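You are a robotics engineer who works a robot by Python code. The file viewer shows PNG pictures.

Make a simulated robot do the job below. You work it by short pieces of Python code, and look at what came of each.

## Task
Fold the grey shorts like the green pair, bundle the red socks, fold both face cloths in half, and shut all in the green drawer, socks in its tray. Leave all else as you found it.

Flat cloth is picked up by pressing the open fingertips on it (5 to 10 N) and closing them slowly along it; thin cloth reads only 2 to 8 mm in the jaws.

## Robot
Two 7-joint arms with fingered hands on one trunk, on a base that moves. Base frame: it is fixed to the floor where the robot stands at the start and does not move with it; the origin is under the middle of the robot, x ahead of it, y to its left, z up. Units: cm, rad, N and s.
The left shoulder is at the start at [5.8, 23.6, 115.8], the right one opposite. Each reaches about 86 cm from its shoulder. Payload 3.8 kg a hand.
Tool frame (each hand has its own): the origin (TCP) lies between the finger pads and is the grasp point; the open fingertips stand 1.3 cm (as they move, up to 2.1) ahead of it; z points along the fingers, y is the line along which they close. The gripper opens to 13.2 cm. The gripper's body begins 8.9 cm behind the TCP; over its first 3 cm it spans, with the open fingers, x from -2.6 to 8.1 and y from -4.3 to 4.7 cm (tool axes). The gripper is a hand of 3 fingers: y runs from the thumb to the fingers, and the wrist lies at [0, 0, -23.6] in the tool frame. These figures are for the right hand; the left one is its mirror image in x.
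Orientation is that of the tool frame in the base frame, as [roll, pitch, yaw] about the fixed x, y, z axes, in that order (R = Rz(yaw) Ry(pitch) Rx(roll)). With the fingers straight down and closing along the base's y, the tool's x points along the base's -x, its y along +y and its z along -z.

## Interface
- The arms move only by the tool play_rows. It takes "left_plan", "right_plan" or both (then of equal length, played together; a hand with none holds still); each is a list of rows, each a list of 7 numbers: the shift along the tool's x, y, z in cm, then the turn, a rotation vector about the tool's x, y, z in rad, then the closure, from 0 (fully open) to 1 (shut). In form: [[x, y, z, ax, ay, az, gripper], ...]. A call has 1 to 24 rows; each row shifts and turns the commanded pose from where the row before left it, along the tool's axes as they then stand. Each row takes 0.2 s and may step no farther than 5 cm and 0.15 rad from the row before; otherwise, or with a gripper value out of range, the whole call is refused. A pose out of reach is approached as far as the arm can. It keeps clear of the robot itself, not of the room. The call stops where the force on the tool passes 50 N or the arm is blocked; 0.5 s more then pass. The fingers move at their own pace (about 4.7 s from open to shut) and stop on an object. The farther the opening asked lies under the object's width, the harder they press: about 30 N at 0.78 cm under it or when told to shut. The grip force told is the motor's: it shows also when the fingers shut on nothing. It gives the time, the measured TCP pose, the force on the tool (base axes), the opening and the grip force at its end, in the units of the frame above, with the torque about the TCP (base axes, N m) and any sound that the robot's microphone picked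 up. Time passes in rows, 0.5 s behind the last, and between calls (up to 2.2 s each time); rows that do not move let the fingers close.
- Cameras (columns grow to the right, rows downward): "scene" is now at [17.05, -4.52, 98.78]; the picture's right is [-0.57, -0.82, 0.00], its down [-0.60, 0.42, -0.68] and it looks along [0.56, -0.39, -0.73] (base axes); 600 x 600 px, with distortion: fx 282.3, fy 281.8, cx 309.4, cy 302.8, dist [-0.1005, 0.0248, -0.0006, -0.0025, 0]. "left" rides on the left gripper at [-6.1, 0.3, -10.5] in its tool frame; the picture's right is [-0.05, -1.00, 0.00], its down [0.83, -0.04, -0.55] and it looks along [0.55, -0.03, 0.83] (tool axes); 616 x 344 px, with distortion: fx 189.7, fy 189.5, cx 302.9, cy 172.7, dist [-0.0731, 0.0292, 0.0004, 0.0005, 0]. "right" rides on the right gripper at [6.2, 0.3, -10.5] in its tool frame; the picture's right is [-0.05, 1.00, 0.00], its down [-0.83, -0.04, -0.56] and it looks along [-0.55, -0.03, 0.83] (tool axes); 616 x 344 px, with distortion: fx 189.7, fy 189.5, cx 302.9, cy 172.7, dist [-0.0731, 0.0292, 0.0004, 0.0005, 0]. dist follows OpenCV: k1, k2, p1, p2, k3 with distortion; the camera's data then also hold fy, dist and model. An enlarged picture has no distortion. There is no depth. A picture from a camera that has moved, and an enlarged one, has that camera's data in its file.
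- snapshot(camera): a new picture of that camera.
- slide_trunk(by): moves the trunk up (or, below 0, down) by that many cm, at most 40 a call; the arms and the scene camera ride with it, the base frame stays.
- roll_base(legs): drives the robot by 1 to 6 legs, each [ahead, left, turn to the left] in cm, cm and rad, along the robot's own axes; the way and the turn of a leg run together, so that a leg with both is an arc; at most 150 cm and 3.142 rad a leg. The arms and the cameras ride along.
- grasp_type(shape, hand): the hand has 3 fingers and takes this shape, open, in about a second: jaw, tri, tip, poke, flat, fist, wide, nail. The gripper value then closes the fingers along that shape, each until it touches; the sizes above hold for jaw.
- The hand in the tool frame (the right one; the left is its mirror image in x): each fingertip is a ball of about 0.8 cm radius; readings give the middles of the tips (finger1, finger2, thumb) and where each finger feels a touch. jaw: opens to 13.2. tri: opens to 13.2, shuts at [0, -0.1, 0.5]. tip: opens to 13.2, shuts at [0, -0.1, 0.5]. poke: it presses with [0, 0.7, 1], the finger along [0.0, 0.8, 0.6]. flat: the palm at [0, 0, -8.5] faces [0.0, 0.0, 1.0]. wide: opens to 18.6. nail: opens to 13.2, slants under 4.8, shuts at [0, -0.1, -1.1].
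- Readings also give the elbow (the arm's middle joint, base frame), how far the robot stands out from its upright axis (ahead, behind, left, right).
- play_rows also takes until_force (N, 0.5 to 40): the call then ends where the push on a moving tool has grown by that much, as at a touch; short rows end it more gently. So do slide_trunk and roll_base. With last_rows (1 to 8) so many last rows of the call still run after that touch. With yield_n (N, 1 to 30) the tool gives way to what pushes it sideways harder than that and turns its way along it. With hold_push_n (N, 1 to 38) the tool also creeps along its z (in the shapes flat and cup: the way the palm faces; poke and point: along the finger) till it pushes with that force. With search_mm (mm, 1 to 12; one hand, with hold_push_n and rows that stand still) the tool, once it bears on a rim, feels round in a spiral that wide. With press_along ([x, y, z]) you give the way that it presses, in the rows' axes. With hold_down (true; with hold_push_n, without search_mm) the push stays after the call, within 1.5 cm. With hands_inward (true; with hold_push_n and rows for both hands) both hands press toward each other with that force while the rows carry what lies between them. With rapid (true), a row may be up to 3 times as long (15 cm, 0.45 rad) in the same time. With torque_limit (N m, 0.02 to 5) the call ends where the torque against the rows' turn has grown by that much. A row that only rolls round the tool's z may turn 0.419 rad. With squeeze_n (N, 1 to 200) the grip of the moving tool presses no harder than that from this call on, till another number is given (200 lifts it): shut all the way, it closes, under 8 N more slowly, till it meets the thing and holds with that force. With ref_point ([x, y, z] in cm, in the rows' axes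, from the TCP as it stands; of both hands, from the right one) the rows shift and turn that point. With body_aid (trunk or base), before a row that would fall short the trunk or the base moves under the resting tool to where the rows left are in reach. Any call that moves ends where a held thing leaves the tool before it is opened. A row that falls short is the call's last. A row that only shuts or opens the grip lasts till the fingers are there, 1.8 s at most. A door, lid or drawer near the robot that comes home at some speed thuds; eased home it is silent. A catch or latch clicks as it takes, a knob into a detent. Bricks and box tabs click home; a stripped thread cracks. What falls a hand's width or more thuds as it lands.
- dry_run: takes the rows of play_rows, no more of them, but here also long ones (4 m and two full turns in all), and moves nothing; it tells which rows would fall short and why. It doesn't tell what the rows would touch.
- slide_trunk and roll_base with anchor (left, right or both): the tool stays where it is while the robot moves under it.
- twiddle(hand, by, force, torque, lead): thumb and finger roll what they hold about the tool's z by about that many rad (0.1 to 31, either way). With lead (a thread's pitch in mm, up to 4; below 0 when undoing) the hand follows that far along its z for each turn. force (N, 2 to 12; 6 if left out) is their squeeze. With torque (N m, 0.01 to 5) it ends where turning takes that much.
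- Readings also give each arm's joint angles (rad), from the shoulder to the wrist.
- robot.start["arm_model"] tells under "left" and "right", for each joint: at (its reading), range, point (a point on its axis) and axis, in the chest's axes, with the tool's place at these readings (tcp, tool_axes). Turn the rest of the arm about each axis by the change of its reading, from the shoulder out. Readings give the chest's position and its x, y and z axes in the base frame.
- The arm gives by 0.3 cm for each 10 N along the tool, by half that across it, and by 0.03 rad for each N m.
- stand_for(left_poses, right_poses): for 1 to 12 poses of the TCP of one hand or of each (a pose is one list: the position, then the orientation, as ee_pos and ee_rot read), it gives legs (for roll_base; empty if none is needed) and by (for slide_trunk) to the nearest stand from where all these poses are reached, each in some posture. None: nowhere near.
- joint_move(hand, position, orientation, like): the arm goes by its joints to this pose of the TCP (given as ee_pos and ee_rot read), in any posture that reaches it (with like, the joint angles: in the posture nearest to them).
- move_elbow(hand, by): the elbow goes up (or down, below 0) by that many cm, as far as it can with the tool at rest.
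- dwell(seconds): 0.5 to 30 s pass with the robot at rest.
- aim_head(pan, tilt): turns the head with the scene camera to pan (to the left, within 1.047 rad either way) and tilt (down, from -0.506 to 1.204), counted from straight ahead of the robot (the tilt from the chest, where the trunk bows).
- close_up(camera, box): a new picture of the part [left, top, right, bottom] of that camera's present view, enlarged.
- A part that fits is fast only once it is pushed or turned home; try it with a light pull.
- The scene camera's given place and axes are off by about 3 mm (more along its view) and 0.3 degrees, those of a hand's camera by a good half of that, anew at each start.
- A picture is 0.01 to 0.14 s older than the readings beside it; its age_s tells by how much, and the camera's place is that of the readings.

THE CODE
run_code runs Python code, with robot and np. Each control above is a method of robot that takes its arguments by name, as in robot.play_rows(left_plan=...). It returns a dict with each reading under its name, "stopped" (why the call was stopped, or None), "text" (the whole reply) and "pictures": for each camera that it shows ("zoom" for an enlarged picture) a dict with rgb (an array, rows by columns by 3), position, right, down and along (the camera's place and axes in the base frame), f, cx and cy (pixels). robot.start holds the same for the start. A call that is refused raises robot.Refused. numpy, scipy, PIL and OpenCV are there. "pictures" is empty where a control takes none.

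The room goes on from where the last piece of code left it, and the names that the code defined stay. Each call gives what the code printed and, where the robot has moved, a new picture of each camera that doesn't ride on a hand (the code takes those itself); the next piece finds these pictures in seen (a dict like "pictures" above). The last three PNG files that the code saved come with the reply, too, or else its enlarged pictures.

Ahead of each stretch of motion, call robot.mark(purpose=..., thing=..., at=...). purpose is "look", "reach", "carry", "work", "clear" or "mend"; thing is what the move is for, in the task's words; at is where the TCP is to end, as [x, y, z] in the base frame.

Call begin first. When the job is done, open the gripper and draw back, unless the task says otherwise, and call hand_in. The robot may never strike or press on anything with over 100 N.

Request:
begin()

```text
The code runs in /workdir/runs/start0.
t: 0.0
left_ee_pos: [43.18, -7.67, 90.69]
left_ee_rot: [-3.138, 0.0, 3.138]
left_ft_force: [0.0, 0.0, 0.0]
left_torque: [0.0, 0.0, 0.0]
left_opening: 13.19
left_grip_force: 0.1
left_shape: jaw
left_fingertips: [[-1.12, 7.36, 0.51], [1.24, 7.39, 0.47], [0.03, -7.49, 0.37]]
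left_joint angles: [1.782, 0.407, -1.255, 1.541, -1.632, 1.585, -0.075]
left_elbow: [38.09, 21.91, 113.99]
right_ee_pos: [26.97, -35.01, 85.43]
right_ee_rot: [3.141, 0.009, 3.142]
right_ft_force: [0.0, 0.0, 0.0]
right_torque: [0.0, 0.0, 0.0]
right_opening: 13.19
right_grip_force: 0.2
right_shape: jaw
right_fingertips: [[1.24, 7.44, 0.51], [-1.26, 7.48, 0.44], [-0.05, -7.46, 0.4]]
right_joint angles: [-0.192, 2.293, -0.059, 2.45, 1.564, -0.67, -0.581]
right_elbow: [13.9, -48.81, 132.29]
trunk travel left (down, up): [-44.3, 3.9]
robot x, y, heading: [-0.13, -0.35, -0.005]
stands out: [52.0, 28.0, 31.0, 57.0]
chest position: [1.35, 0.01, 114.71]
chest axes: [[0.9577, 0.0, -0.2877], [0.0, 1.0, 0.0], [0.2877, 0.0, 0.9577]]
head pan, tilt: [-0.606, 0.824]
at 0 s; pictures: scene
```

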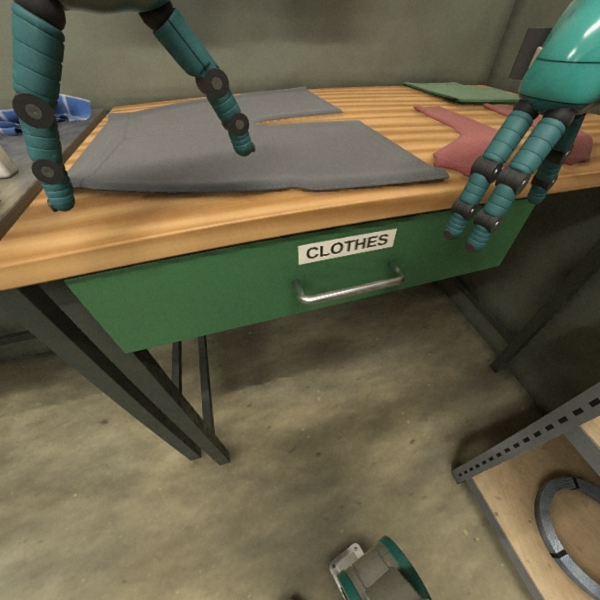

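```python
from PIL import Image
import os
print(robot.start.keys())
print(robot.start['arm_model'])
for c in ['scene','left','right']:
    r=robot.snapshot(camera=c)
    p=r['pictures'][c]
    print(c,{k:v for k,v in p.items() if k!='rgb'})
    im=Image.fromarray(p['rgb']); im=im.resize((im.width*2,im.height*2),Image.LANCZOS); im.save(f'{c}0.png')
print(os.getcwd())
```

```text
dict_keys(['stopped', 'text', 't', 'left_ee_pos', 'left_ee_rot', 'left_ft_force', 'left_torque', 'left_opening', 'left_grip_force', 'left_shape', 'left_fingertips', 'left_joint angles', 'left_elbow', 'right_ee_pos', 'right_ee_rot', 'right_ft_force', 'right_torque', 'right_opening', 'right_grip_force', 'right_shape', 'right_fingertips', 'right_joint angles', 'right_elbow', 'trunk travel left (down, up)', 'robot x, y, heading', 'stands out', 'chest position', 'chest axes', 'head pan, tilt', 'pictures', 'arm_model'])
{'left': {'at': [1.78111, 0.40596, -1.25507, 1.5406, -1.63171, 1.58546, -0.07418], 'range': [[-1.15192, 2.96706], [-0.40143, 2.56563], [-2.56563, 2.56563], [0.03491, 2.51327], [-2.86234, 2.86234], [-2.00713, 2.00713], [-3.00197, 3.00197]], 'point': [[2.0, 17.39, 0.0], [3.99, 23.56, 2.36], [13.4, 23.95, 4.58], [35.45, 21.88, 9.85], [38.92, 12.59, 10.88], [40.19, -7.59, 11.65], [41.77, -7.61, 6.38]], 'axis': [[0.0, -0.9553, -0.2955], [-0.2088, -0.289, 0.9343], [-0.9725, -0.0396, -0.2296], [0.2306, -0.0223, -0.9728], [-0.0627, 0.9973, -0.0377], [0.9552, 0.0709, 0.2873], [-0.2883, 0.0034, 0.9575]], 'slides': [False, False, False, False, False, False, False], 'tcp': [47.0, -7.67, -10.98], 'tool_axes': [[-0.9575, 0.0032, -0.2883], [0.0041, 1.0, -0.0023], [0.2883, -0.0034, -0.9575]]}, 'right': {'at': [-0.19286, 2.29284, -0.05882, 2.44974, 1.56469, -0.66968, -0.58119], 'range': [[-1.15192, 2.96706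], [-0.40143, 2.56563], [-2.56563, 2.56563], [0.03491, 2.51327], [-2.86234, 2.86234], [-2.00713, 2.00713], [-3.00197, 3.00197]], 'point': [[2.0, -17.39, 0.0], [1.61, -24.28, 0.04], [2.37, -31.56, 6.36], [7.01, -48.83, 20.44], [14.68, -45.52, 14.99], [25.97, -35.02, 1.89], [27.6, -35.02, -3.36]], 'axis': [[0.0, -0.9553, 0.2955], [-0.9815, 0.0566, 0.1831], [0.0785, -0.7527, 0.6537], [0.2323, 0.6515, 0.7222], [0.558, 0.519, -0.6476], [0.7981, -0.5494, 0.2474], [0.2963, 0.0003, -0.9551]], 'slides': [False, False, False, False, False, False, False], 'tcp': [32.97, -35.01, -20.68], 'tool_axes': [[-0.9551, 0.0004, -0.2963], [0.0003, 1.0, 0.0004], [0.2963, 0.0003, -0.9551]]}}
scene {'position': array([17.05, -4.52, 98.78]), 'right': array([-0.5689, -0.8224,  0.    ]), 'down': array([-0.6038,  0.4177, -0.679 ]), 'along': array([ 0.5584, -0.3863, -0.7342]), 'f': 282.3, 'cx': 309.4, 'cy': 302.8, 'fy': 281.8, 'dist': array([-0.1005,  0.0248, -0.0006, -0.0025,  0.    ]), 'model': 'radial', 'age_s': 0.047}
left {'position': array([ 49.38,  -7.47, 101.14]), 'right': array([ 0.0495, -0.9988,  0.0031]), 'down': array([-0.8306, -0.0394,  0.5555]), 'along': array([-0.5546, -0.03  , -0.8316]), 'f': 189.7, 'cx': 302.9, 'cy': 172.7, 'fy': 189.5, 'dist': array([-0.0731,  0.0292,  0.0004,  0.0005,  0.    ]), 'model': 'radial', 'age_s': 0.037}
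right {'position': array([ 20.69, -34.62,  95.83]), 'right': array([0.0515, 0.9986, 0.0011]), 'down': array([ 0.8262, -0.0432,  0.5618]), 'along': array([ 0.5611, -0.028 , -0.8272]), 'f': 189.7, 'cx': 302.9, 'cy': 172.7, 'fy': 189.5, 'dist': array([-0.0731,  0.0292,  0.0004,  0.0005,  0.    ]), 'model': 'radial', 'age_s': 0.033}
/workdir/runs/start0
at 0 s; pictures: scene0.png, left0.png, right0.png
```

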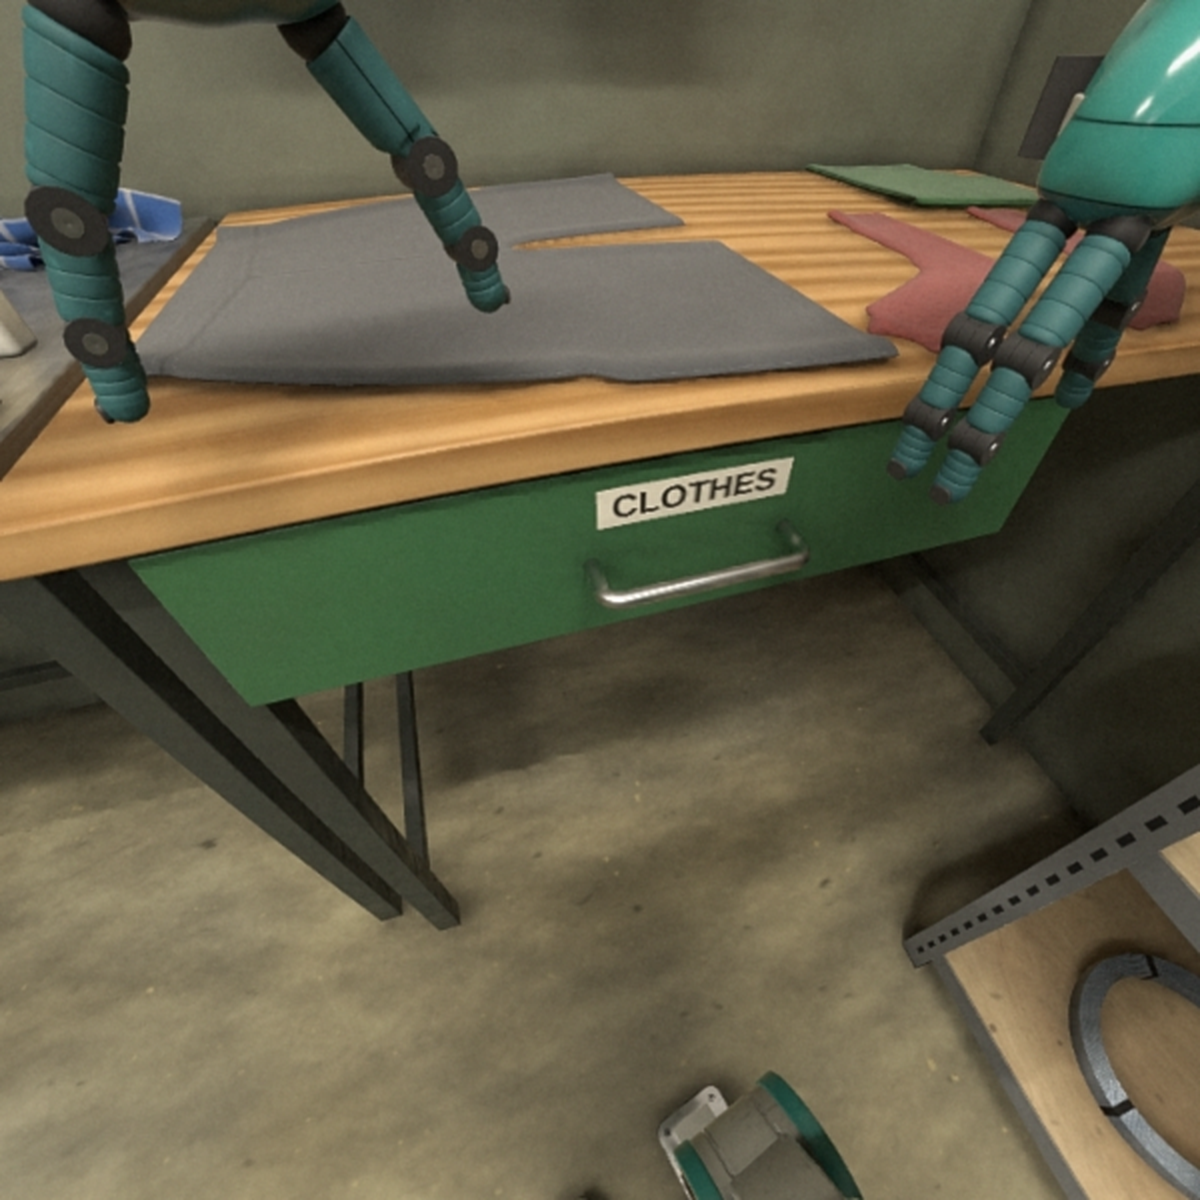

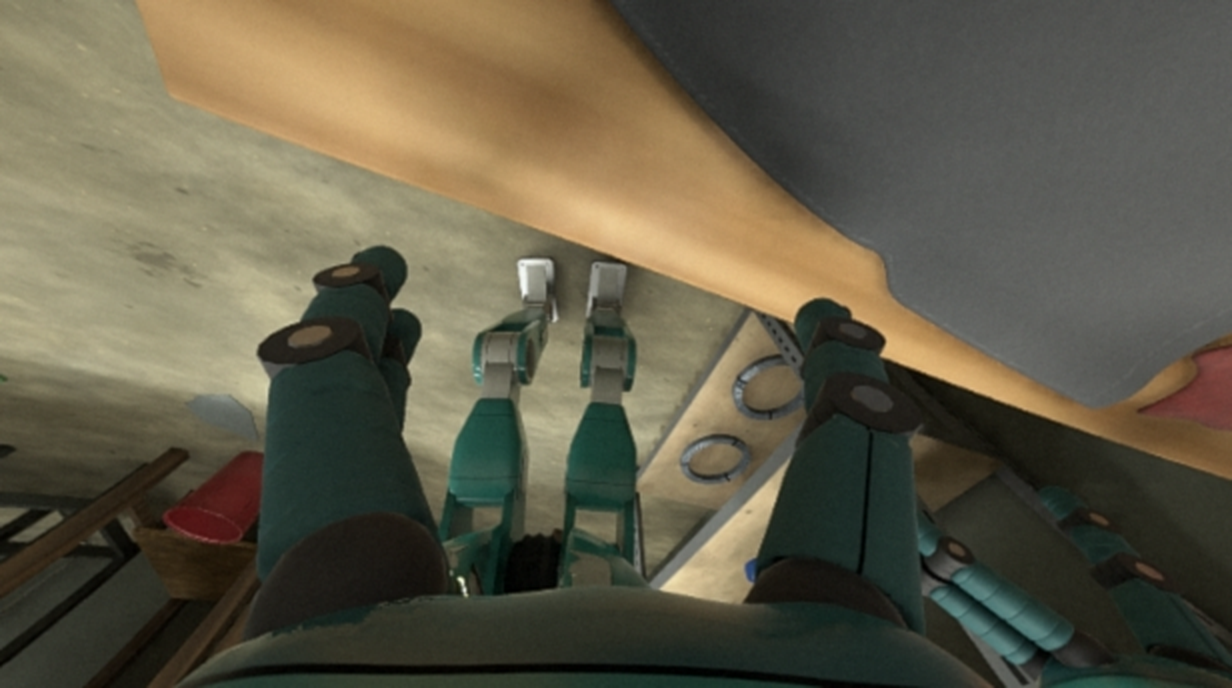

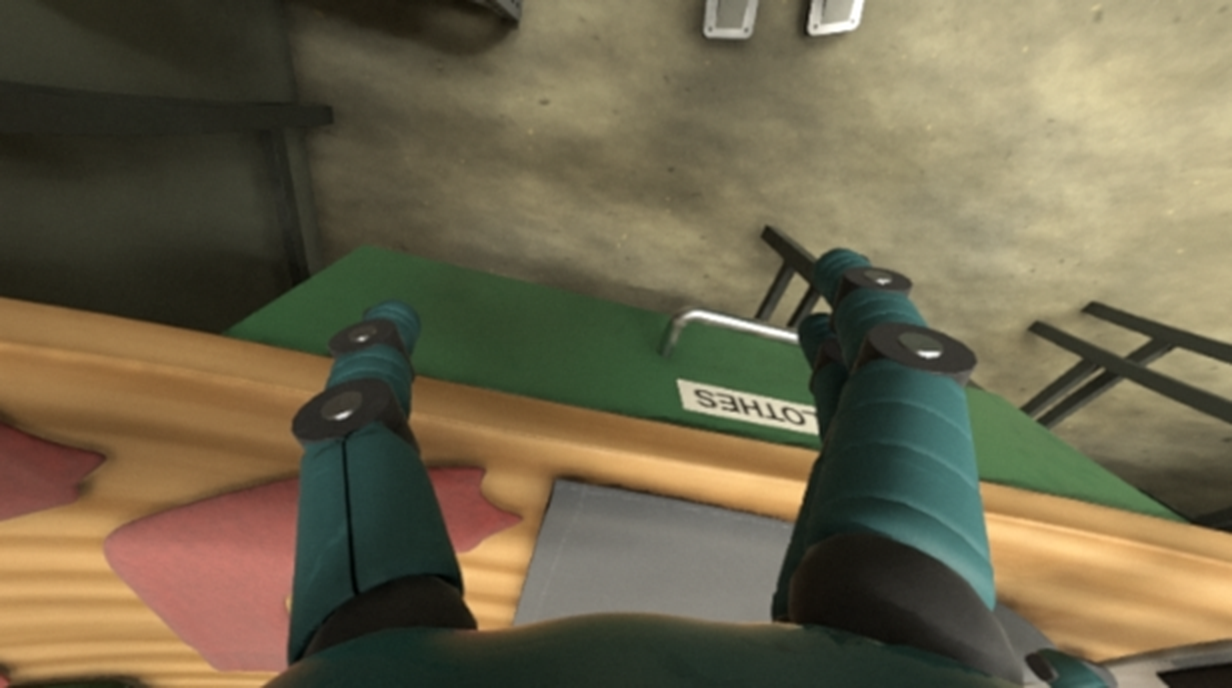

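```python
import cv2
from scipy.spatial.transform import Rotation as Rot
np.set_printoptions(precision=2,suppress=True,linewidth=160)
def Kd(p):
    K=np.array([[p['f'],0,p['cx']],[0,p.get('fy',p['f']),p['cy']],[0,0,1.]])
    d=np.array(p.get('dist',np.zeros(5)),float)
    return K,d
def Rc(p):
    M=np.array([p['right'],p['down'],p['along']],float).T
    U,_,Vt=np.linalg.svd(M); return U@Vt
def ray(p,u,v):
    K,d=Kd(p)
    n=cv2.undistortPointsIter(np.array([[[u,v]]],float),K,d,None,None,(cv2.TERM_CRITERIA_COUNT|cv2.TERM_CRITERIA_EPS,100,1e-9))[0,0]
    r=Rc(p)@np.array([n[0],n[1],1.]); return np.array(p['position'],float),r/np.linalg.norm(r)
def onz(p,u,v,z):
    o,r=ray(p,u,v); return o+r*(z-o[2])/r[2]
def proj(p,P):
    P=np.atleast_2d(np.array(P,float)); K,d=Kd(p)
    c=(P-np.array(p['position']))@Rc(p)
    x=c[:,0]/c[:,2]; y=c[:,1]/c[:,2]; r2=x*x+y*y
    k=1+d[0]*r2+d[1]*r2*r2
    xd=x*k+2*d[2]*x*y+d[3]*(r2+2*x*x); yd=y*k+d[2]*(r2+2*y*y)+2*d[3]*x*y
    uv=np.stack([K[0,0]*xd+K[0,2],K[1,1]*yd+K[1,2]],1)
    uv[c[:,2]<=0.1]=-1e4
    return uv
def tri(*obs):
    A=np.zeros((3,3)); b=np.zeros(3); rs=[]
    for p,u,v in obs:
        o,r=ray(p,u,v); M=np.eye(3)-np.outer(r,r); A+=M; b+=M@o; rs.append((o,r))
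    X=np.linalg.solve(A,b)
    return X,[round(float(np.linalg.norm(np.cross(X-o,r))),2) for o,r in rs]
def snap(c): return robot.snapshot(camera=c)['pictures'][c]
def save(p,name,s=2):
    im=Image.fromarray(p['rgb'] if isinstance(p,dict) else p); im=im.resize((int(im.width*s),int(im.height*s)),Image.LANCZOS); im.save(name)
S0=snap('scene');L0=snap('left');R0=snap('right')
print('shorts corner',tri((S0,898/2,353/2),(R0,557/2,480/2),(L0,1092/2,408/2)))
print('label TR',tri((S0,793/2,457/2),(R0,683/2,410/2)))
print('label BR',tri((S0,787/2,493/2),(R0,677/2,379/2)))
print('drawer BR',tri((S0,998/2,533/2),(R0,366/2,245/2)))
print('handle R base',tri((S0,785/2,528/2),(R0,668/2,350/2)))
print('handle R corner',tri((S0,802/2,558/2),(R0,683/2,316/2)))
print('notch',tri((S0,590/2,373/2),(L0,882/2,255/2)))
print('sock toe',tri((S0,868/2,308/2),(R0,522/2,517/2)))
```

```text
shorts corner (array([ 35.27, -37.72,  85.  ]), [0.23, 0.15, 0.17])
label TR (array([ 36.11, -30.93,  79.69]), [0.24, 0.24])
label BR (array([ 35.89, -30.89,  77.08]), [0.26, 0.26])
drawer BR (array([ 28.75, -53.32,  68.27]), [0.4, 0.4])
handle R base (array([ 35.53, -31.1 ,  74.3 ]), [0.31, 0.31])
handle R corner (array([ 33.03, -30.16,  73.92]), [0.37, 0.37])
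notch (array([ 43.92, -21.02,  84.36]), [0.11, 0.11])
sock toe (array([ 38.85, -39.81,  85.55]), [0.71, 0.71])
at 0 s; pictures: none, as the robot has not moved
```

```python
zt=84.5
for nm,p,u,v in [('edge1',L0,172/2,95/2),('edge2',L0,700/2,290/2),('edge3',L0,1230/2,472/2),('left side',L0,135/2,0),('back-left',S0,228/2,212/2),('back',S0,700/2,174/2),('back2',S0,970/2,170/2),
  ('sh1',S0,140/2,370/2),('sh2',S0,218/2,228/2),('sh3',S0,612/2,175/2),('sh4',S0,685/2,224/2),('crotch',S0,512/2,247/2),('sh5',S0,720/2,242/2),('sh6',S0,898/2,353/2),('g1',S0,808/2,166/2),('g2',S0,915/2,205/2)]:
    print(nm,onz(p,u,v,zt))
robot.mark(purpose='look',thing='face cloths and the tables',at=[43.2,-7.7,90.7])
r=robot.aim_head(pan=0.45,tilt=0.35)
print(r['text'])
S1=snap('scene'); save(S1,'s1.png')
```

```text
edge1 [48.79  8.71 84.5 ]
edge2 [ 41.72 -12.46  84.5 ]
edge3 [ 30.12 -50.17  84.5 ]
left side [51.2   8.07 84.5 ]
back-left [110.17 -10.19  84.5 ]
back [ 91.93 -70.94  84.5 ]
back2 [  77.63 -120.6    84.5 ]
sh1 [61.97  1.32 84.5 ]
sh2 [101.46  -8.02  84.5 ]
sh3 [ 97.76 -59.33  84.5 ]
sh4 [ 68.75 -48.81  84.5 ]
crotch [ 70.84 -29.75  84.5 ]
sh5 [ 61.37 -47.03  84.5 ]
sh6 [ 35.82 -39.2   84.5 ]
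g1 [ 90.41 -92.87  84.5 ]
g2 [ 63.59 -82.81  84.5 ]
t: 1.7
left_ee_pos: [43.18, -7.67, 90.69]
left_ee_rot: [-3.138, 0.0, 3.138]
left_ft_force: [0.1, 0.0, 0.0]
left_torque: [0.0, 0.01, -0.01]
left_opening: 13.19
left_grip_force: 0.1
left_shape: jaw
left_fingertips: [[-1.12, 7.36, 0.51], [1.24, 7.39, 0.47], [0.03, -7.49, 0.37]]
left_joint angles: [1.782, 0.407, -1.255, 1.541, -1.632, 1.585, -0.075]
left_elbow: [38.09, 21.91, 113.99]
right_ee_pos: [26.97, -35.01, 85.43]
right_ee_rot: [3.141, 0.009, 3.142]
right_ft_force: [0.1, -0.1, 0.1]
right_torque: [0.01, 0.01, 0.0]
right_opening: 13.19
right_grip_force: 0.0
right_shape: jaw
right_fingertips: [[1.24, 7.44, 0.51], [-1.26, 7.48, 0.44], [-0.05, -7.46, 0.4]]
right_joint angles: [-0.192, 2.293, -0.059, 2.45, 1.564, -0.67, -0.581]
right_elbow: [13.9, -48.81, 132.29]
trunk travel left (down, up): [-44.3, 3.9]
robot x, y, heading: [-0.13, -0.35, -0.005]
stands out: [52.0, 28.0, 31.0, 57.0]
chest position: [1.35, 0.01, 114.71]
chest axes: [[0.9577, 0.0, -0.2877], [0.0, 1.0, 0.0], [0.2877, 0.0, 0.9577]]
head pan, tilt: [0.45, 0.351]
at 2 s; pictures: scene, s1.png
```

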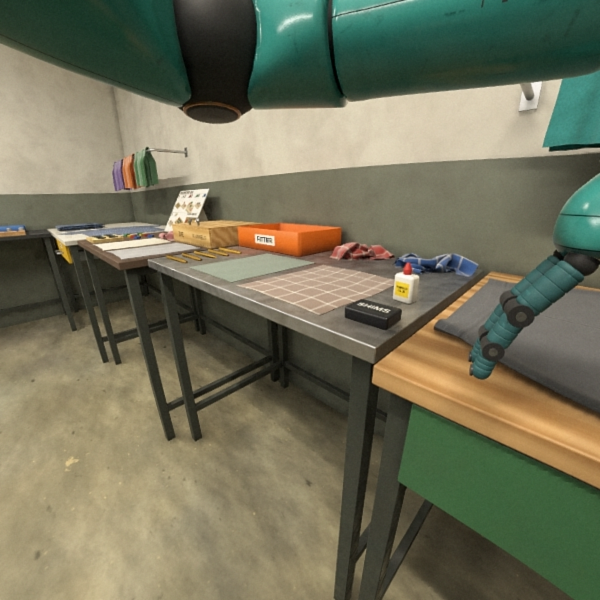

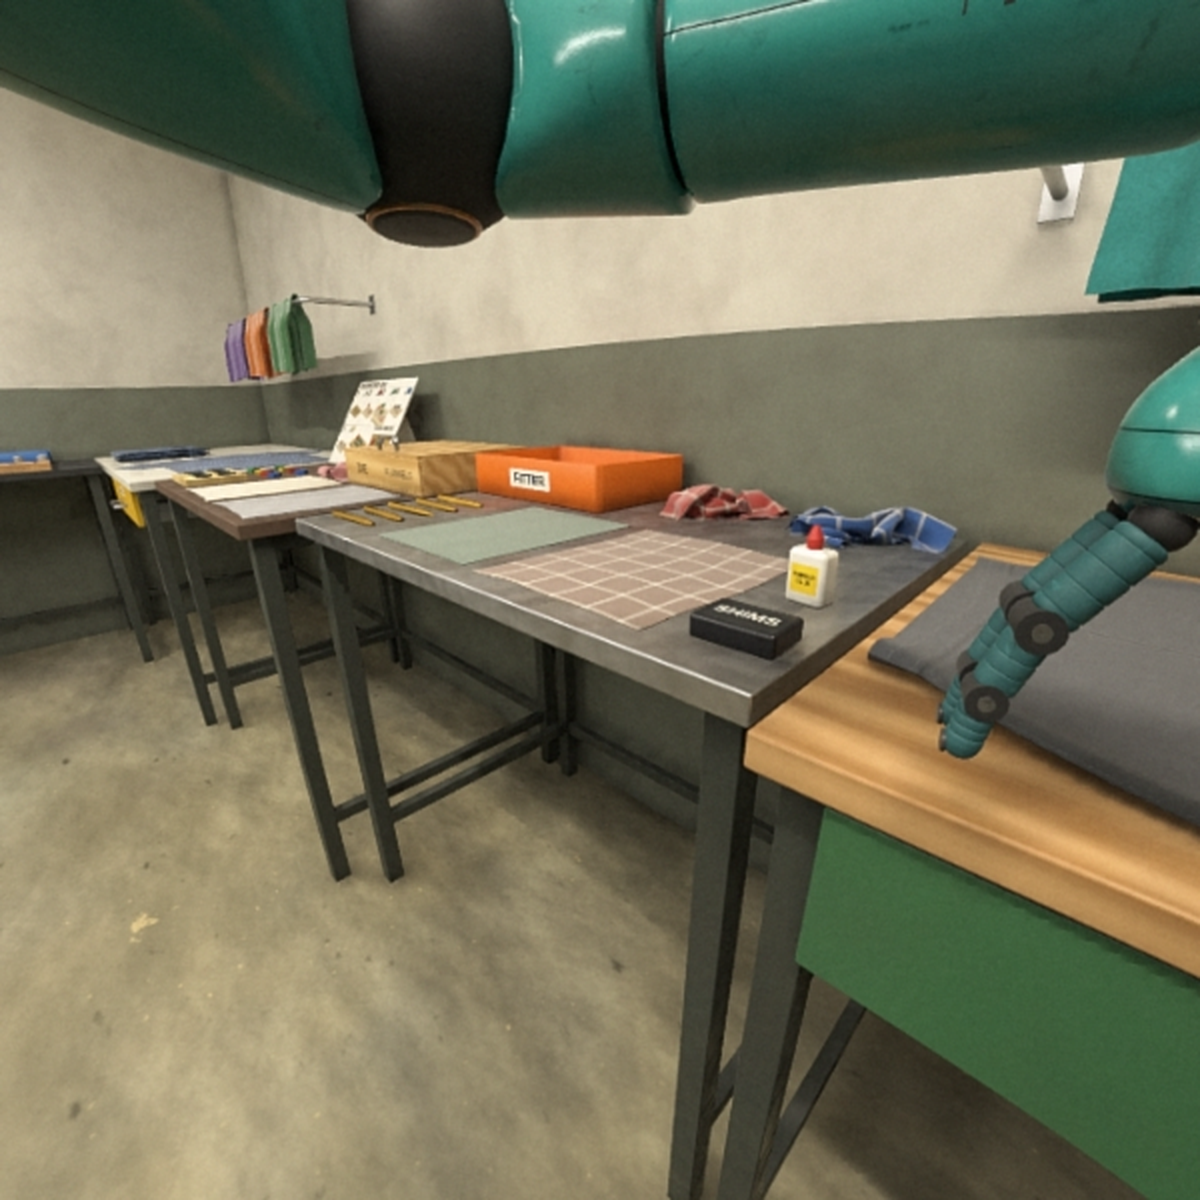

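```python
def zoom(c,box,name):
    p=robot.close_up(camera=c,box=box)['pictures']['zoom']
    Image.fromarray(p['rgb']).save(name); return p
Z1=zoom('scene',[130,170,290,330],'z1.png')
Z2=zoom('scene',[280,190,490,350],'z2.png')
Z3=zoom('scene',[0,140,220,300],'z3.png')
print(Z1['rgb'].shape,{k:v for k,v in Z1.items() if k!='rgb'})
```

```text
(600, 600, 3) {'position': array([ 18.9 ,   4.06, 102.95]), 'right': array([ 0.44, -0.9 ,  0.  ]), 'down': array([-0.31, -0.15, -0.94]), 'along': array([ 0.85,  0.41, -0.34]), 'f': 997.4, 'cx': 668.4, 'cy': 498.0, 'age_s': 0.051}
at 2 s; pictures: z1.png, z2.png, z3.png
```

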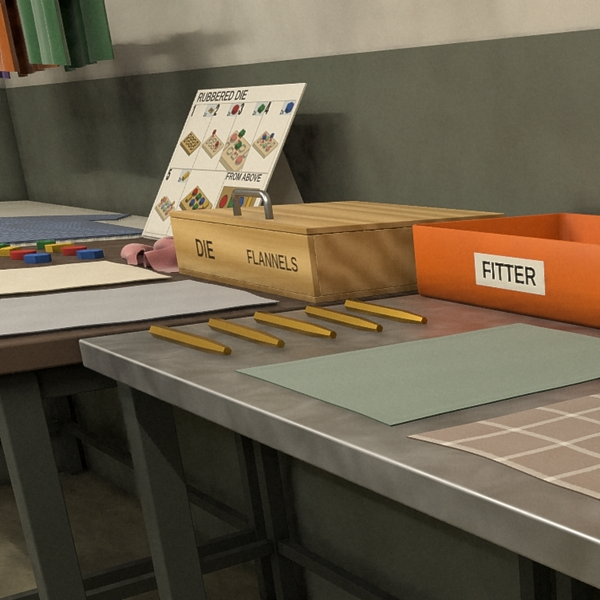

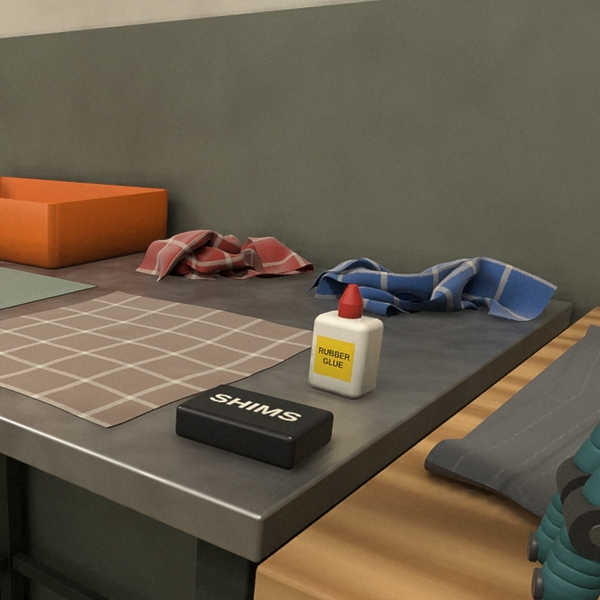

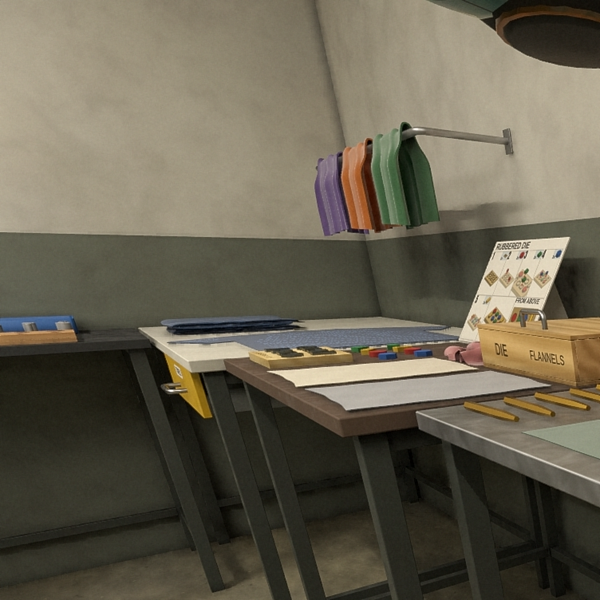

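```python
robot.mark(purpose='look',thing='face cloths, red socks and the green pair',at=[43.2,-7.7,90.7])
r=robot.aim_head(pan=-0.85,tilt=0.2)
S2=snap('scene'); save(S2,'s2.png'); print(S2['position'])
```

```text
[ 17.02  -6.68 104.34]
at 4 s; pictures: scene, s2.png
```

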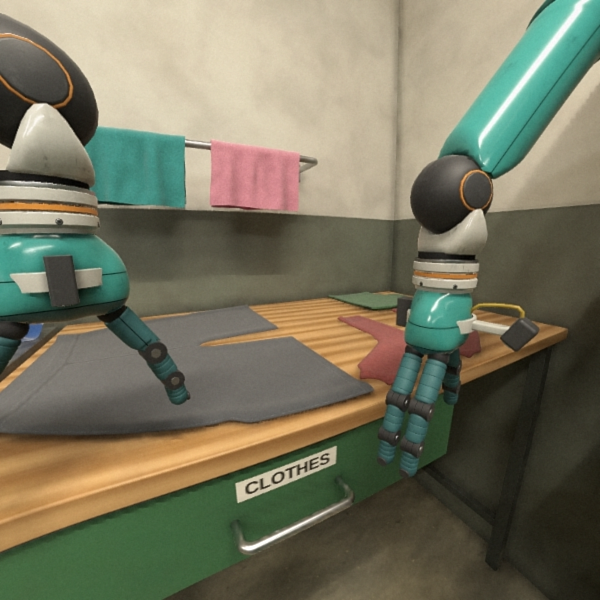

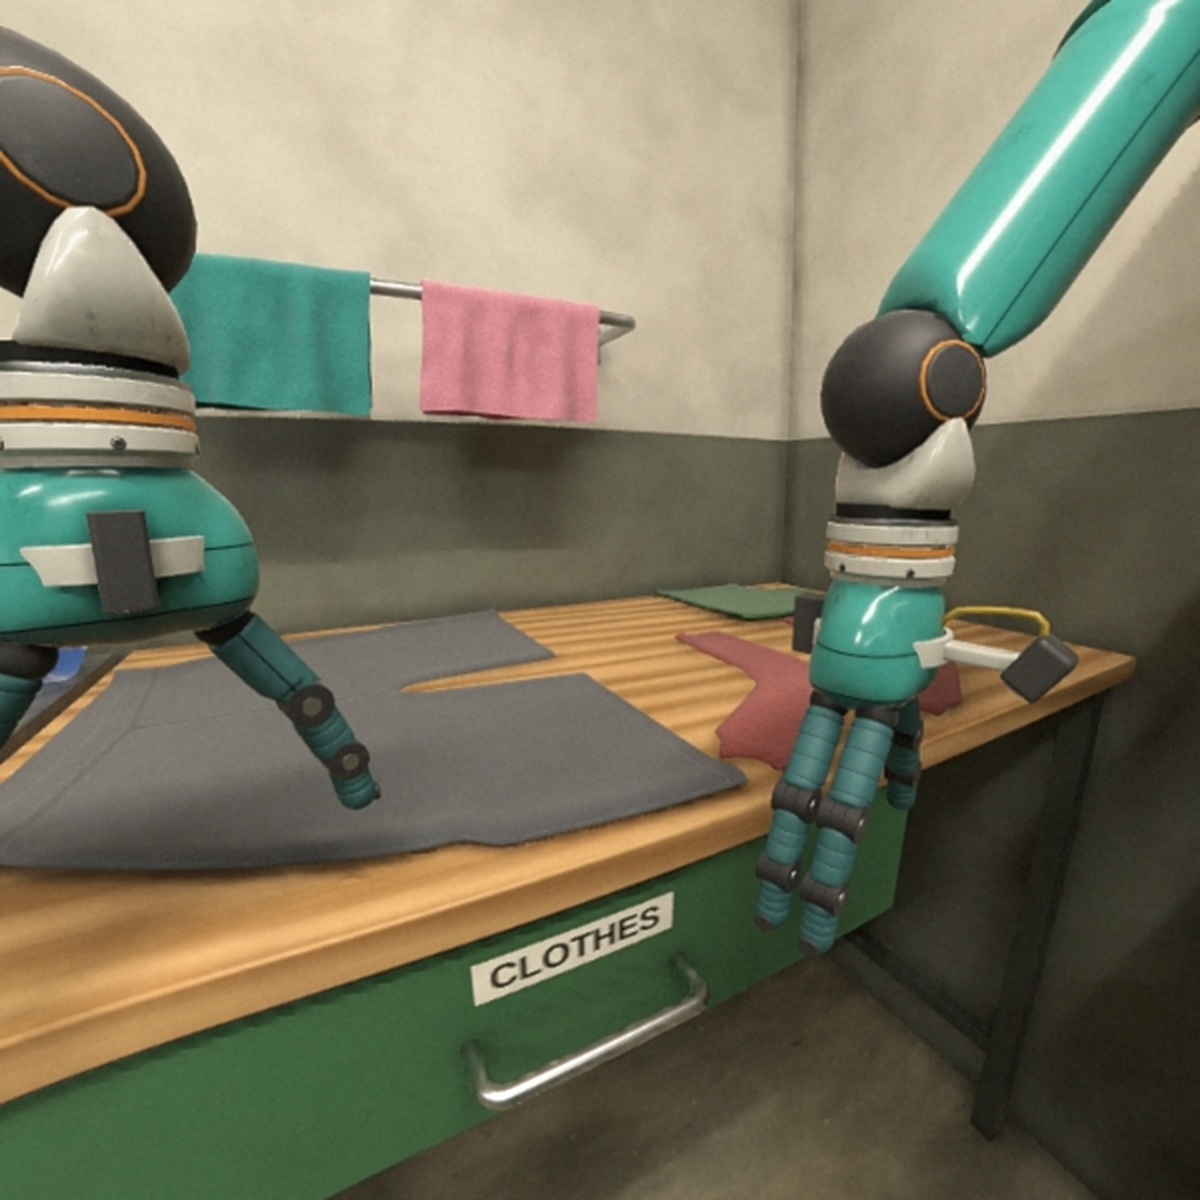

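```python
Z4=zoom('scene',[80,90,330,260],'z1.png')
Z5=zoom('scene',[315,260,415,340],'z2.png')
Z6=zoom('scene',[320,280,500,410],'z3.png')
```

```text
at 4 s; pictures: z1.png, z2.png, z3.png
```

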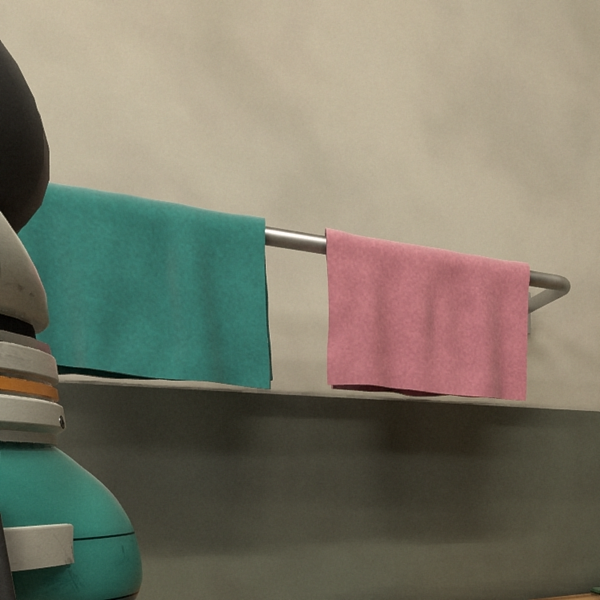

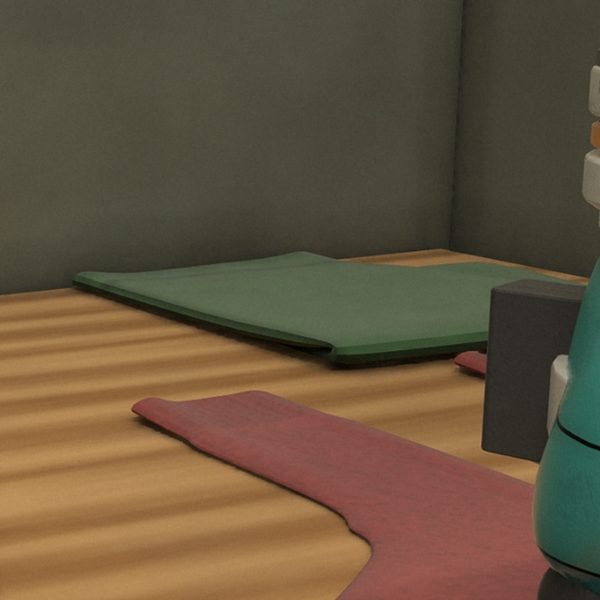

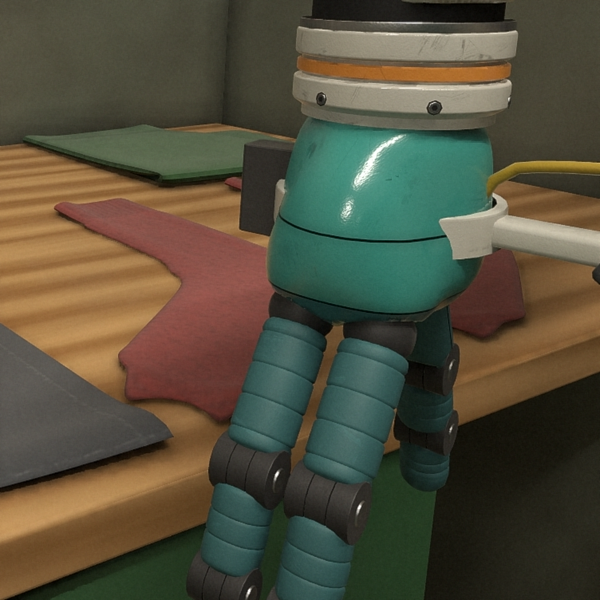

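```python
TH=-0.307
def Rz(a): return np.array([[np.cos(a),-np.sin(a),0],[np.sin(a),np.cos(a),0],[0,0,1]])
RT=Rz(TH)
def T2B(P): return np.array(P,float)@RT.T
def B2T(P): return np.array(P,float)@RT
def ortho(p,z,xr,yr,name,s=8,grid=10,marks=(),maxang=None):
    # table-frame top view: up = +X, left = +Y
    X=np.arange(xr[1],xr[0],-1/s); Y=np.arange(yr[1],yr[0],-1/s)
    XX,YY=np.meshgrid(X,Y,indexing='ij')
    P=T2B(np.stack([XX.ravel(),YY.ravel(),np.full(XX.size,z)],1))
    uv=proj(p,P).reshape(len(X),len(Y),2).astype(np.float32)
    im=cv2.remap(p['rgb'],uv[...,0],uv[...,1],cv2.INTER_CUBIC)
    im=np.ascontiguousarray(im)
    ov=im.copy()
    for x in range(int(np.ceil(xr[0]/grid))*grid,int(xr[1])+1,grid):
        r=int((xr[1]-x)*s); cv2.line(ov,(0,r),(im.shape[1],r),(255,255,255),1); cv2.putText(im,str(x),(2,r-2),0,0.45,(255,255,0),1); cv2.putText(ov,str(x),(2,r-2),0,0.45,(255,255,0),1)
    for y in range(int(np.ceil(yr[0]/grid))*grid,int(yr[1])+1,grid):
        c=int((yr[1]-y)*s); cv2.line(ov,(c,0),(c,im.shape[0]),(255,255,255),1); cv2.putText(im,str(y),(c+2,12),0,0.45,(255,255,0),1); cv2.putText(ov,str(y),(c+2,12),0,0.45,(255,255,0),1)
    im=cv2.addWeighted(im,0.7,ov,0.3,0)
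    for m in marks:
        cv2.circle(im,(int((yr[1]-m[1])*s),int((xr[1]-m[0])*s)),4,(0,255,255),1)
    if name: Image.fromarray(im).save(name)
    return im
ortho(S2,84.7,(35,115),(-105,35),'o1.png')
ortho(S0,84.7,(35,115),(-105,35),'o2.png')
print('sh3',B2T(tri((S0,612/2,175/2),(S2,497/2,611/2))[0]))
print('sh4',B2T(tri((S0,685/2,224/2),(S2,555/2,656/2))[0]))
print('sh5',B2T(tri((S0,720/2,242/2),(S2,584/2,674/2))[0]))
print('sh6',B2T(tri((S0,898/2,353/2),(S2,746/2,780/2),(R0,557/2,480/2),(L0,1092/2,408/2))[0]))
for nm,u,v in [('pinkTL',423,279),('pinkTR',599,306),('pinkBL',422,412),('pinkBR',597,422),('tealTR',370,272),('tealBR',370,416),('railend',634,322)]:
    o,r=ray(S2,u/2,v/2); o=B2T(o); r=B2T(r)
    print(nm,[ (o+r*(X-o[0])/r[0]) for X in (85,95,105)])
```

```text
sh3 [107.07 -26.02  85.06]
sh4 [ 79.87 -25.53  84.61]
sh5 [ 70.78 -25.25  85.03]
sh6 [ 44.98 -25.34  84.99]
pinkTL [array([ 85.  , -13.09, 127.24]), array([ 95.  , -14.87, 130.68]), array([105.  , -16.64, 134.11])]
pinkTR [array([ 85.  , -34.29, 127.21]), array([ 95.  , -39.25, 130.64]), array([105.  , -44.2 , 134.07])]
pinkBL [array([ 85.  , -12.4 , 113.08]), array([ 95.  , -14.07, 114.39]), array([105.  , -15.74, 115.7 ])]
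pinkBR [array([ 85.  , -33.91, 113.  ]), array([ 95.  , -38.8 , 114.29]), array([105.  , -43.7 , 115.59])]
tealTR [array([ 85.  ,  -7.69, 127.23]), array([ 95.  ,  -8.65, 130.66]), array([105.  ,  -9.62, 134.09])]
tealBR [array([ 85.  ,  -6.93, 112.44]), array([ 95.  ,  -7.79, 113.66]), array([105.  ,  -8.64, 114.87])]
railend [array([ 85.  , -39.3 , 125.96]), array([ 95.  , -45.01, 129.19]), array([105.  , -50.71, 132.43])]
at 4 s; pictures: o1.png, o2.png
```

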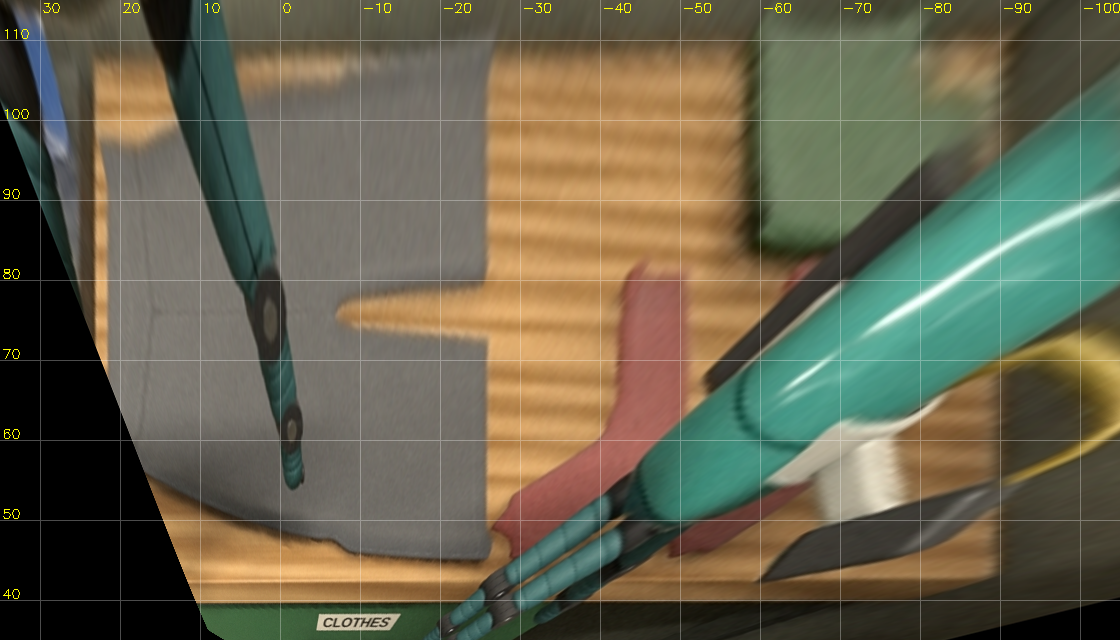

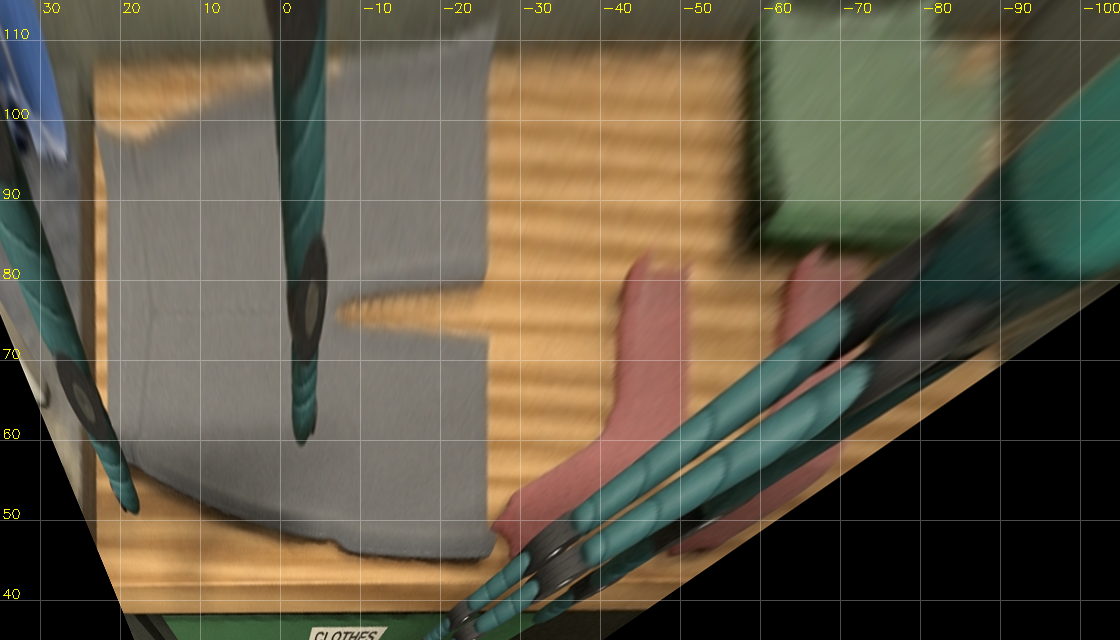

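```python
AM=robot.start['arm_model']
def FKc(h,q):
    m=AM[h]; R=np.eye(3); t=np.zeros(3); pts=[]; axs=[]
    for i in range(7):
        a=np.array(m['axis'][i]); a=a/np.linalg.norm(a); p=np.array(m['point'][i])
        pts.append(R@p+t); axs.append(R@a)
        Ri=Rot.from_rotvec(a*(q[i]-m['at'][i])).as_matrix()
        t=R@(p-Ri@p)+t; R=R@Ri
    return R@np.array(m['tcp'])+t, R@np.array(m['tool_axes']).T, np.array(pts), np.array(axs)
def eul(R): return Rot.from_matrix(R).as_euler('xyz')
def mat(e): return Rot.from_euler('xyz',e).as_matrix()
st=robot.start
for h in ['left','right']:
    p,R,pts,_=FKc(h,st[h+'_joint angles']); C=np.array(st['chest axes']).T
    print(C@p+st['chest position'],eul(C@R)); print((pts@C.T+st['chest position']))
def toolR(z,y):
    # z: finger direction, y: thumb->fingers, both in table frame; returns base-frame matrix
    z=np.array(z,float); z/=np.linalg.norm(z); y=np.array(y,float); y-=z*(y@z); y/=np.linalg.norm(y)
    return RT@np.stack([np.cross(y,z),y,z],1)
def pose6(P,R): return [float(v) for v in list(T2B(P))+list(eul(R))]
for X in (70,80,90,95,100,105):
  for tilt in (0,0.5,0.9):
    z=[np.sin(tilt),0,-np.cos(tilt)]
    try:
        r=robot.stand_for(left_poses=[pose6([min(X,97),19,85.5],toolR(z,[0,1,0]))],right_poses=[pose6([X,-21,85.5],toolR(z,[0,1,0]))])
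        print(X,tilt,{k:v for k,v in r.items() if k not in('pictures','stopped')})
    except Exception as e: print(X,tilt,e)
```

```text
[43.25 -7.65 90.72] [-3.14  0.    3.14]
[[  3.27  17.4  114.13]
 [  5.85  23.57 115.82]
 [ 15.5   23.97 115.25]
 [ 38.14  21.91 113.98]
 [ 41.76  12.62 113.98]
 [ 43.2   -7.55 114.35]
 [ 43.21  -7.58 108.85]]
[ 26.99 -35.    85.44] [-3.14  0.01 -3.14]
[[  3.27 -17.38 114.13]
 [  2.9  -24.27 114.28]
 [  5.45 -31.55 120.12]
 [ 13.94 -48.82 132.28]
 [ 19.72 -45.5  124.85]
 [ 26.77 -35.   109.06]
 [ 26.82 -35.   103.57]]
70 0 {'text': 'legs: [[15.0, -15.0, 0.0]]\nby: -10.0', 'legs': [[15.0, -15.0, 0.0]], 'by': -10.0}
70 0.5 {'text': 'legs: [[15.0, 0.0, 0.0]]\nby: 0.0', 'legs': [[15.0, 0.0, 0.0]], 'by': 0.0}
70 0.9 {'text': 'legs: [[7.5, 0.0, 0.0]]\nby: 0.0', 'legs': [[7.5, 0.0, 0.0]], 'by': 0.0}
80 0 {'text': 'legs: [[30.0, -22.5, 0.0]]\nby: 0.0', 'legs': [[30.0, -22.5, 0.0]], 'by': 0.0}
80 0.5 {'text': 'legs: [[15.0, -15.0, 0.0]]\nby: -10.0', 'legs': [[15.0, -15.0, 0.0]], 'by': -10.0}
80 0.9 {'text': 'legs: [[15.0, -7.5, 0.0]]\nby: 0.0', 'legs': [[15.0, -7.5, 0.0]], 'by': 0.0}
90 0 {'text': 'legs: [[30.0, -22.5, 0.0], [0.0, 0.0, -0.262]]\nby: 0.0', 'legs': [[30.0, -22.5, 0.0], [0.0, 0.0, -0.262]], 'by': 0.0}
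90 0.5 {'text': 'legs: [[22.5, -22.5, 0.0]]\nby: -10.0', 'legs': [[22.5, -22.5, 0.0]], 'by': -10.0}
90 0.9 {'text': 'legs: [[22.5, -15.0, 0.0]]\nby: 0.0', 'legs': [[22.5, -15.0, 0.0]], 'by': 0.0}
95 0 {'text': 'legs: [[30.0, -30.0, 0.0], [0.0, 0.0, -0.262]]\nby: 0.0', 'legs': [[30.0, -30.0, 0.0], [0.0, 0.0, -0.262]], 'by': 0.0}
95 0.5 {'text': 'legs: [[30.0, -22.5, 0.0]]\nby: 0.0', 'legs': [[30.0, -22.5, 0.0]], 'by': 0.0}
95 0.9 {'text': 'legs: [[22.5, -15.0, 0.0]]\nby: -10.0', 'legs': [[22.5, -15.0, 0.0]], 'by': -10.0}
100 0 {'text': 'legs: None\nby: None', 'legs': None, 'by': None}
100 0.5 {'text': 'legs: [[30.0, -30.0, 0.0]]\nby: 0.0', 'legs': [[30.0, -30.0, 0.0]], 'by': 0.0}
100 0.9 {'text': 'legs: [[22.5, -22.5, 0.0]]\nby: -10.0', 'legs': [[22.5, -22.5, 0.0]], 'by': -10.0}
105 0 {'text': 'legs: None\nby: None', 'legs': None, 'by': None}
105 0.5 {'text': 'legs: [[30.0, -22.5, 0.0]]\nby: 0.0', 'legs': [[30.0, -22.5, 0.0]], 'by': 0.0}
105 0.9 {'text': 'legs: [[22.5, -22.5, 0.0]]\nby: -10.0', 'legs': [[22.5, -22.5, 0.0]], 'by': -10.0}
at 4 s; pictures: scene
```

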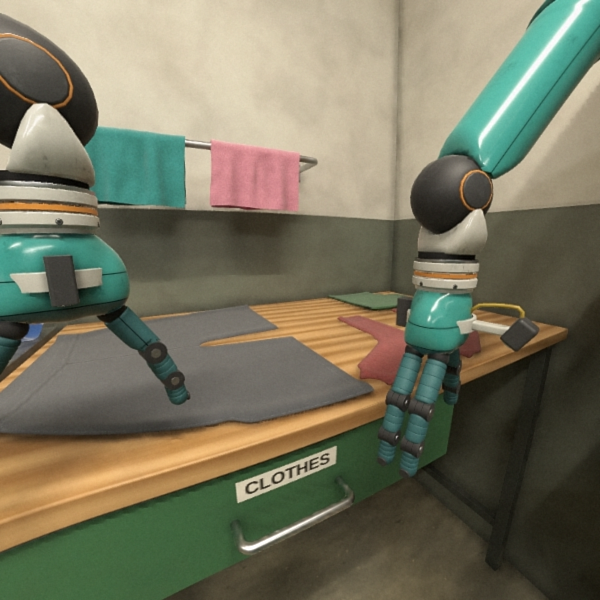

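```python
print('right toe',tri((L0,608/2,262/2),(R0,728/2,38/2),(S0,686/2,1108/2)))
print('left toe',tri((L0,535/2,258/2),(R0,830/2,33/2)))
a=zoom('left',[200,110,360,310],'z1.png')
b=zoom('left',[0,150,300,344],'z2.png')
for nm,(u1,v1),(u2,v2) in [('ankle/knee1',(503,355),(607,358)),('mid',(497,402),(605,405)),('up',(485,495),(600,500)),('hip',(470,570),(605,570))]:
    o,r1=ray(L0,u1/2,v1/2); o,r2=ray(L0,u2/2,v2/2)
    for sep in (16,19,22):
        d=sep/np.linalg.norm(r1/r1[2]-r2/r2[2])
        print(nm,sep,o-r1/r1[2]*d,o-r2/r2[2]*d)
```

```text
right toe (array([ 11.3 , -10.44,   3.56]), [0.24, 0.86, 1.05])
left toe (array([12.16,  9.21,  4.4 ]), [0.16, 0.16])
ankle/knee1 16 [15.21  6.51 53.68] [15.41 -9.48 53.68]
ankle/knee1 19 [ 8.8   9.14 44.79] [ 9.04 -9.86 44.79]
ankle/knee1 22 [ 2.39 11.76 35.89] [  2.66 -10.24  35.89]
mid 16 [10.71  6.61 59.4 ] [10.92 -9.38 59.4 ]
mid 19 [ 3.45  9.26 51.57] [ 3.71 -9.74 51.57]
mid 22 [-3.8  11.9  43.75] [ -3.5  -10.1   43.75]
up 16 [ 2.57  6.92 69.59] [ 2.35 -9.08 69.59]
up 19 [-6.21  9.61 63.67] [-6.47 -9.38 63.67]
up 22 [-14.99  12.31  57.76] [-15.29  -9.69  57.76]
hip 16 [ 2.27  6.25 79.61] [ 3.34 -9.71 79.61]
hip 19 [-6.56  8.82 75.57] [ -5.29 -10.14  75.57]
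hip 22 [-15.39  11.39  71.53] [-13.92 -10.56  71.53]
at 4 s; pictures: z1.png, z2.png
```

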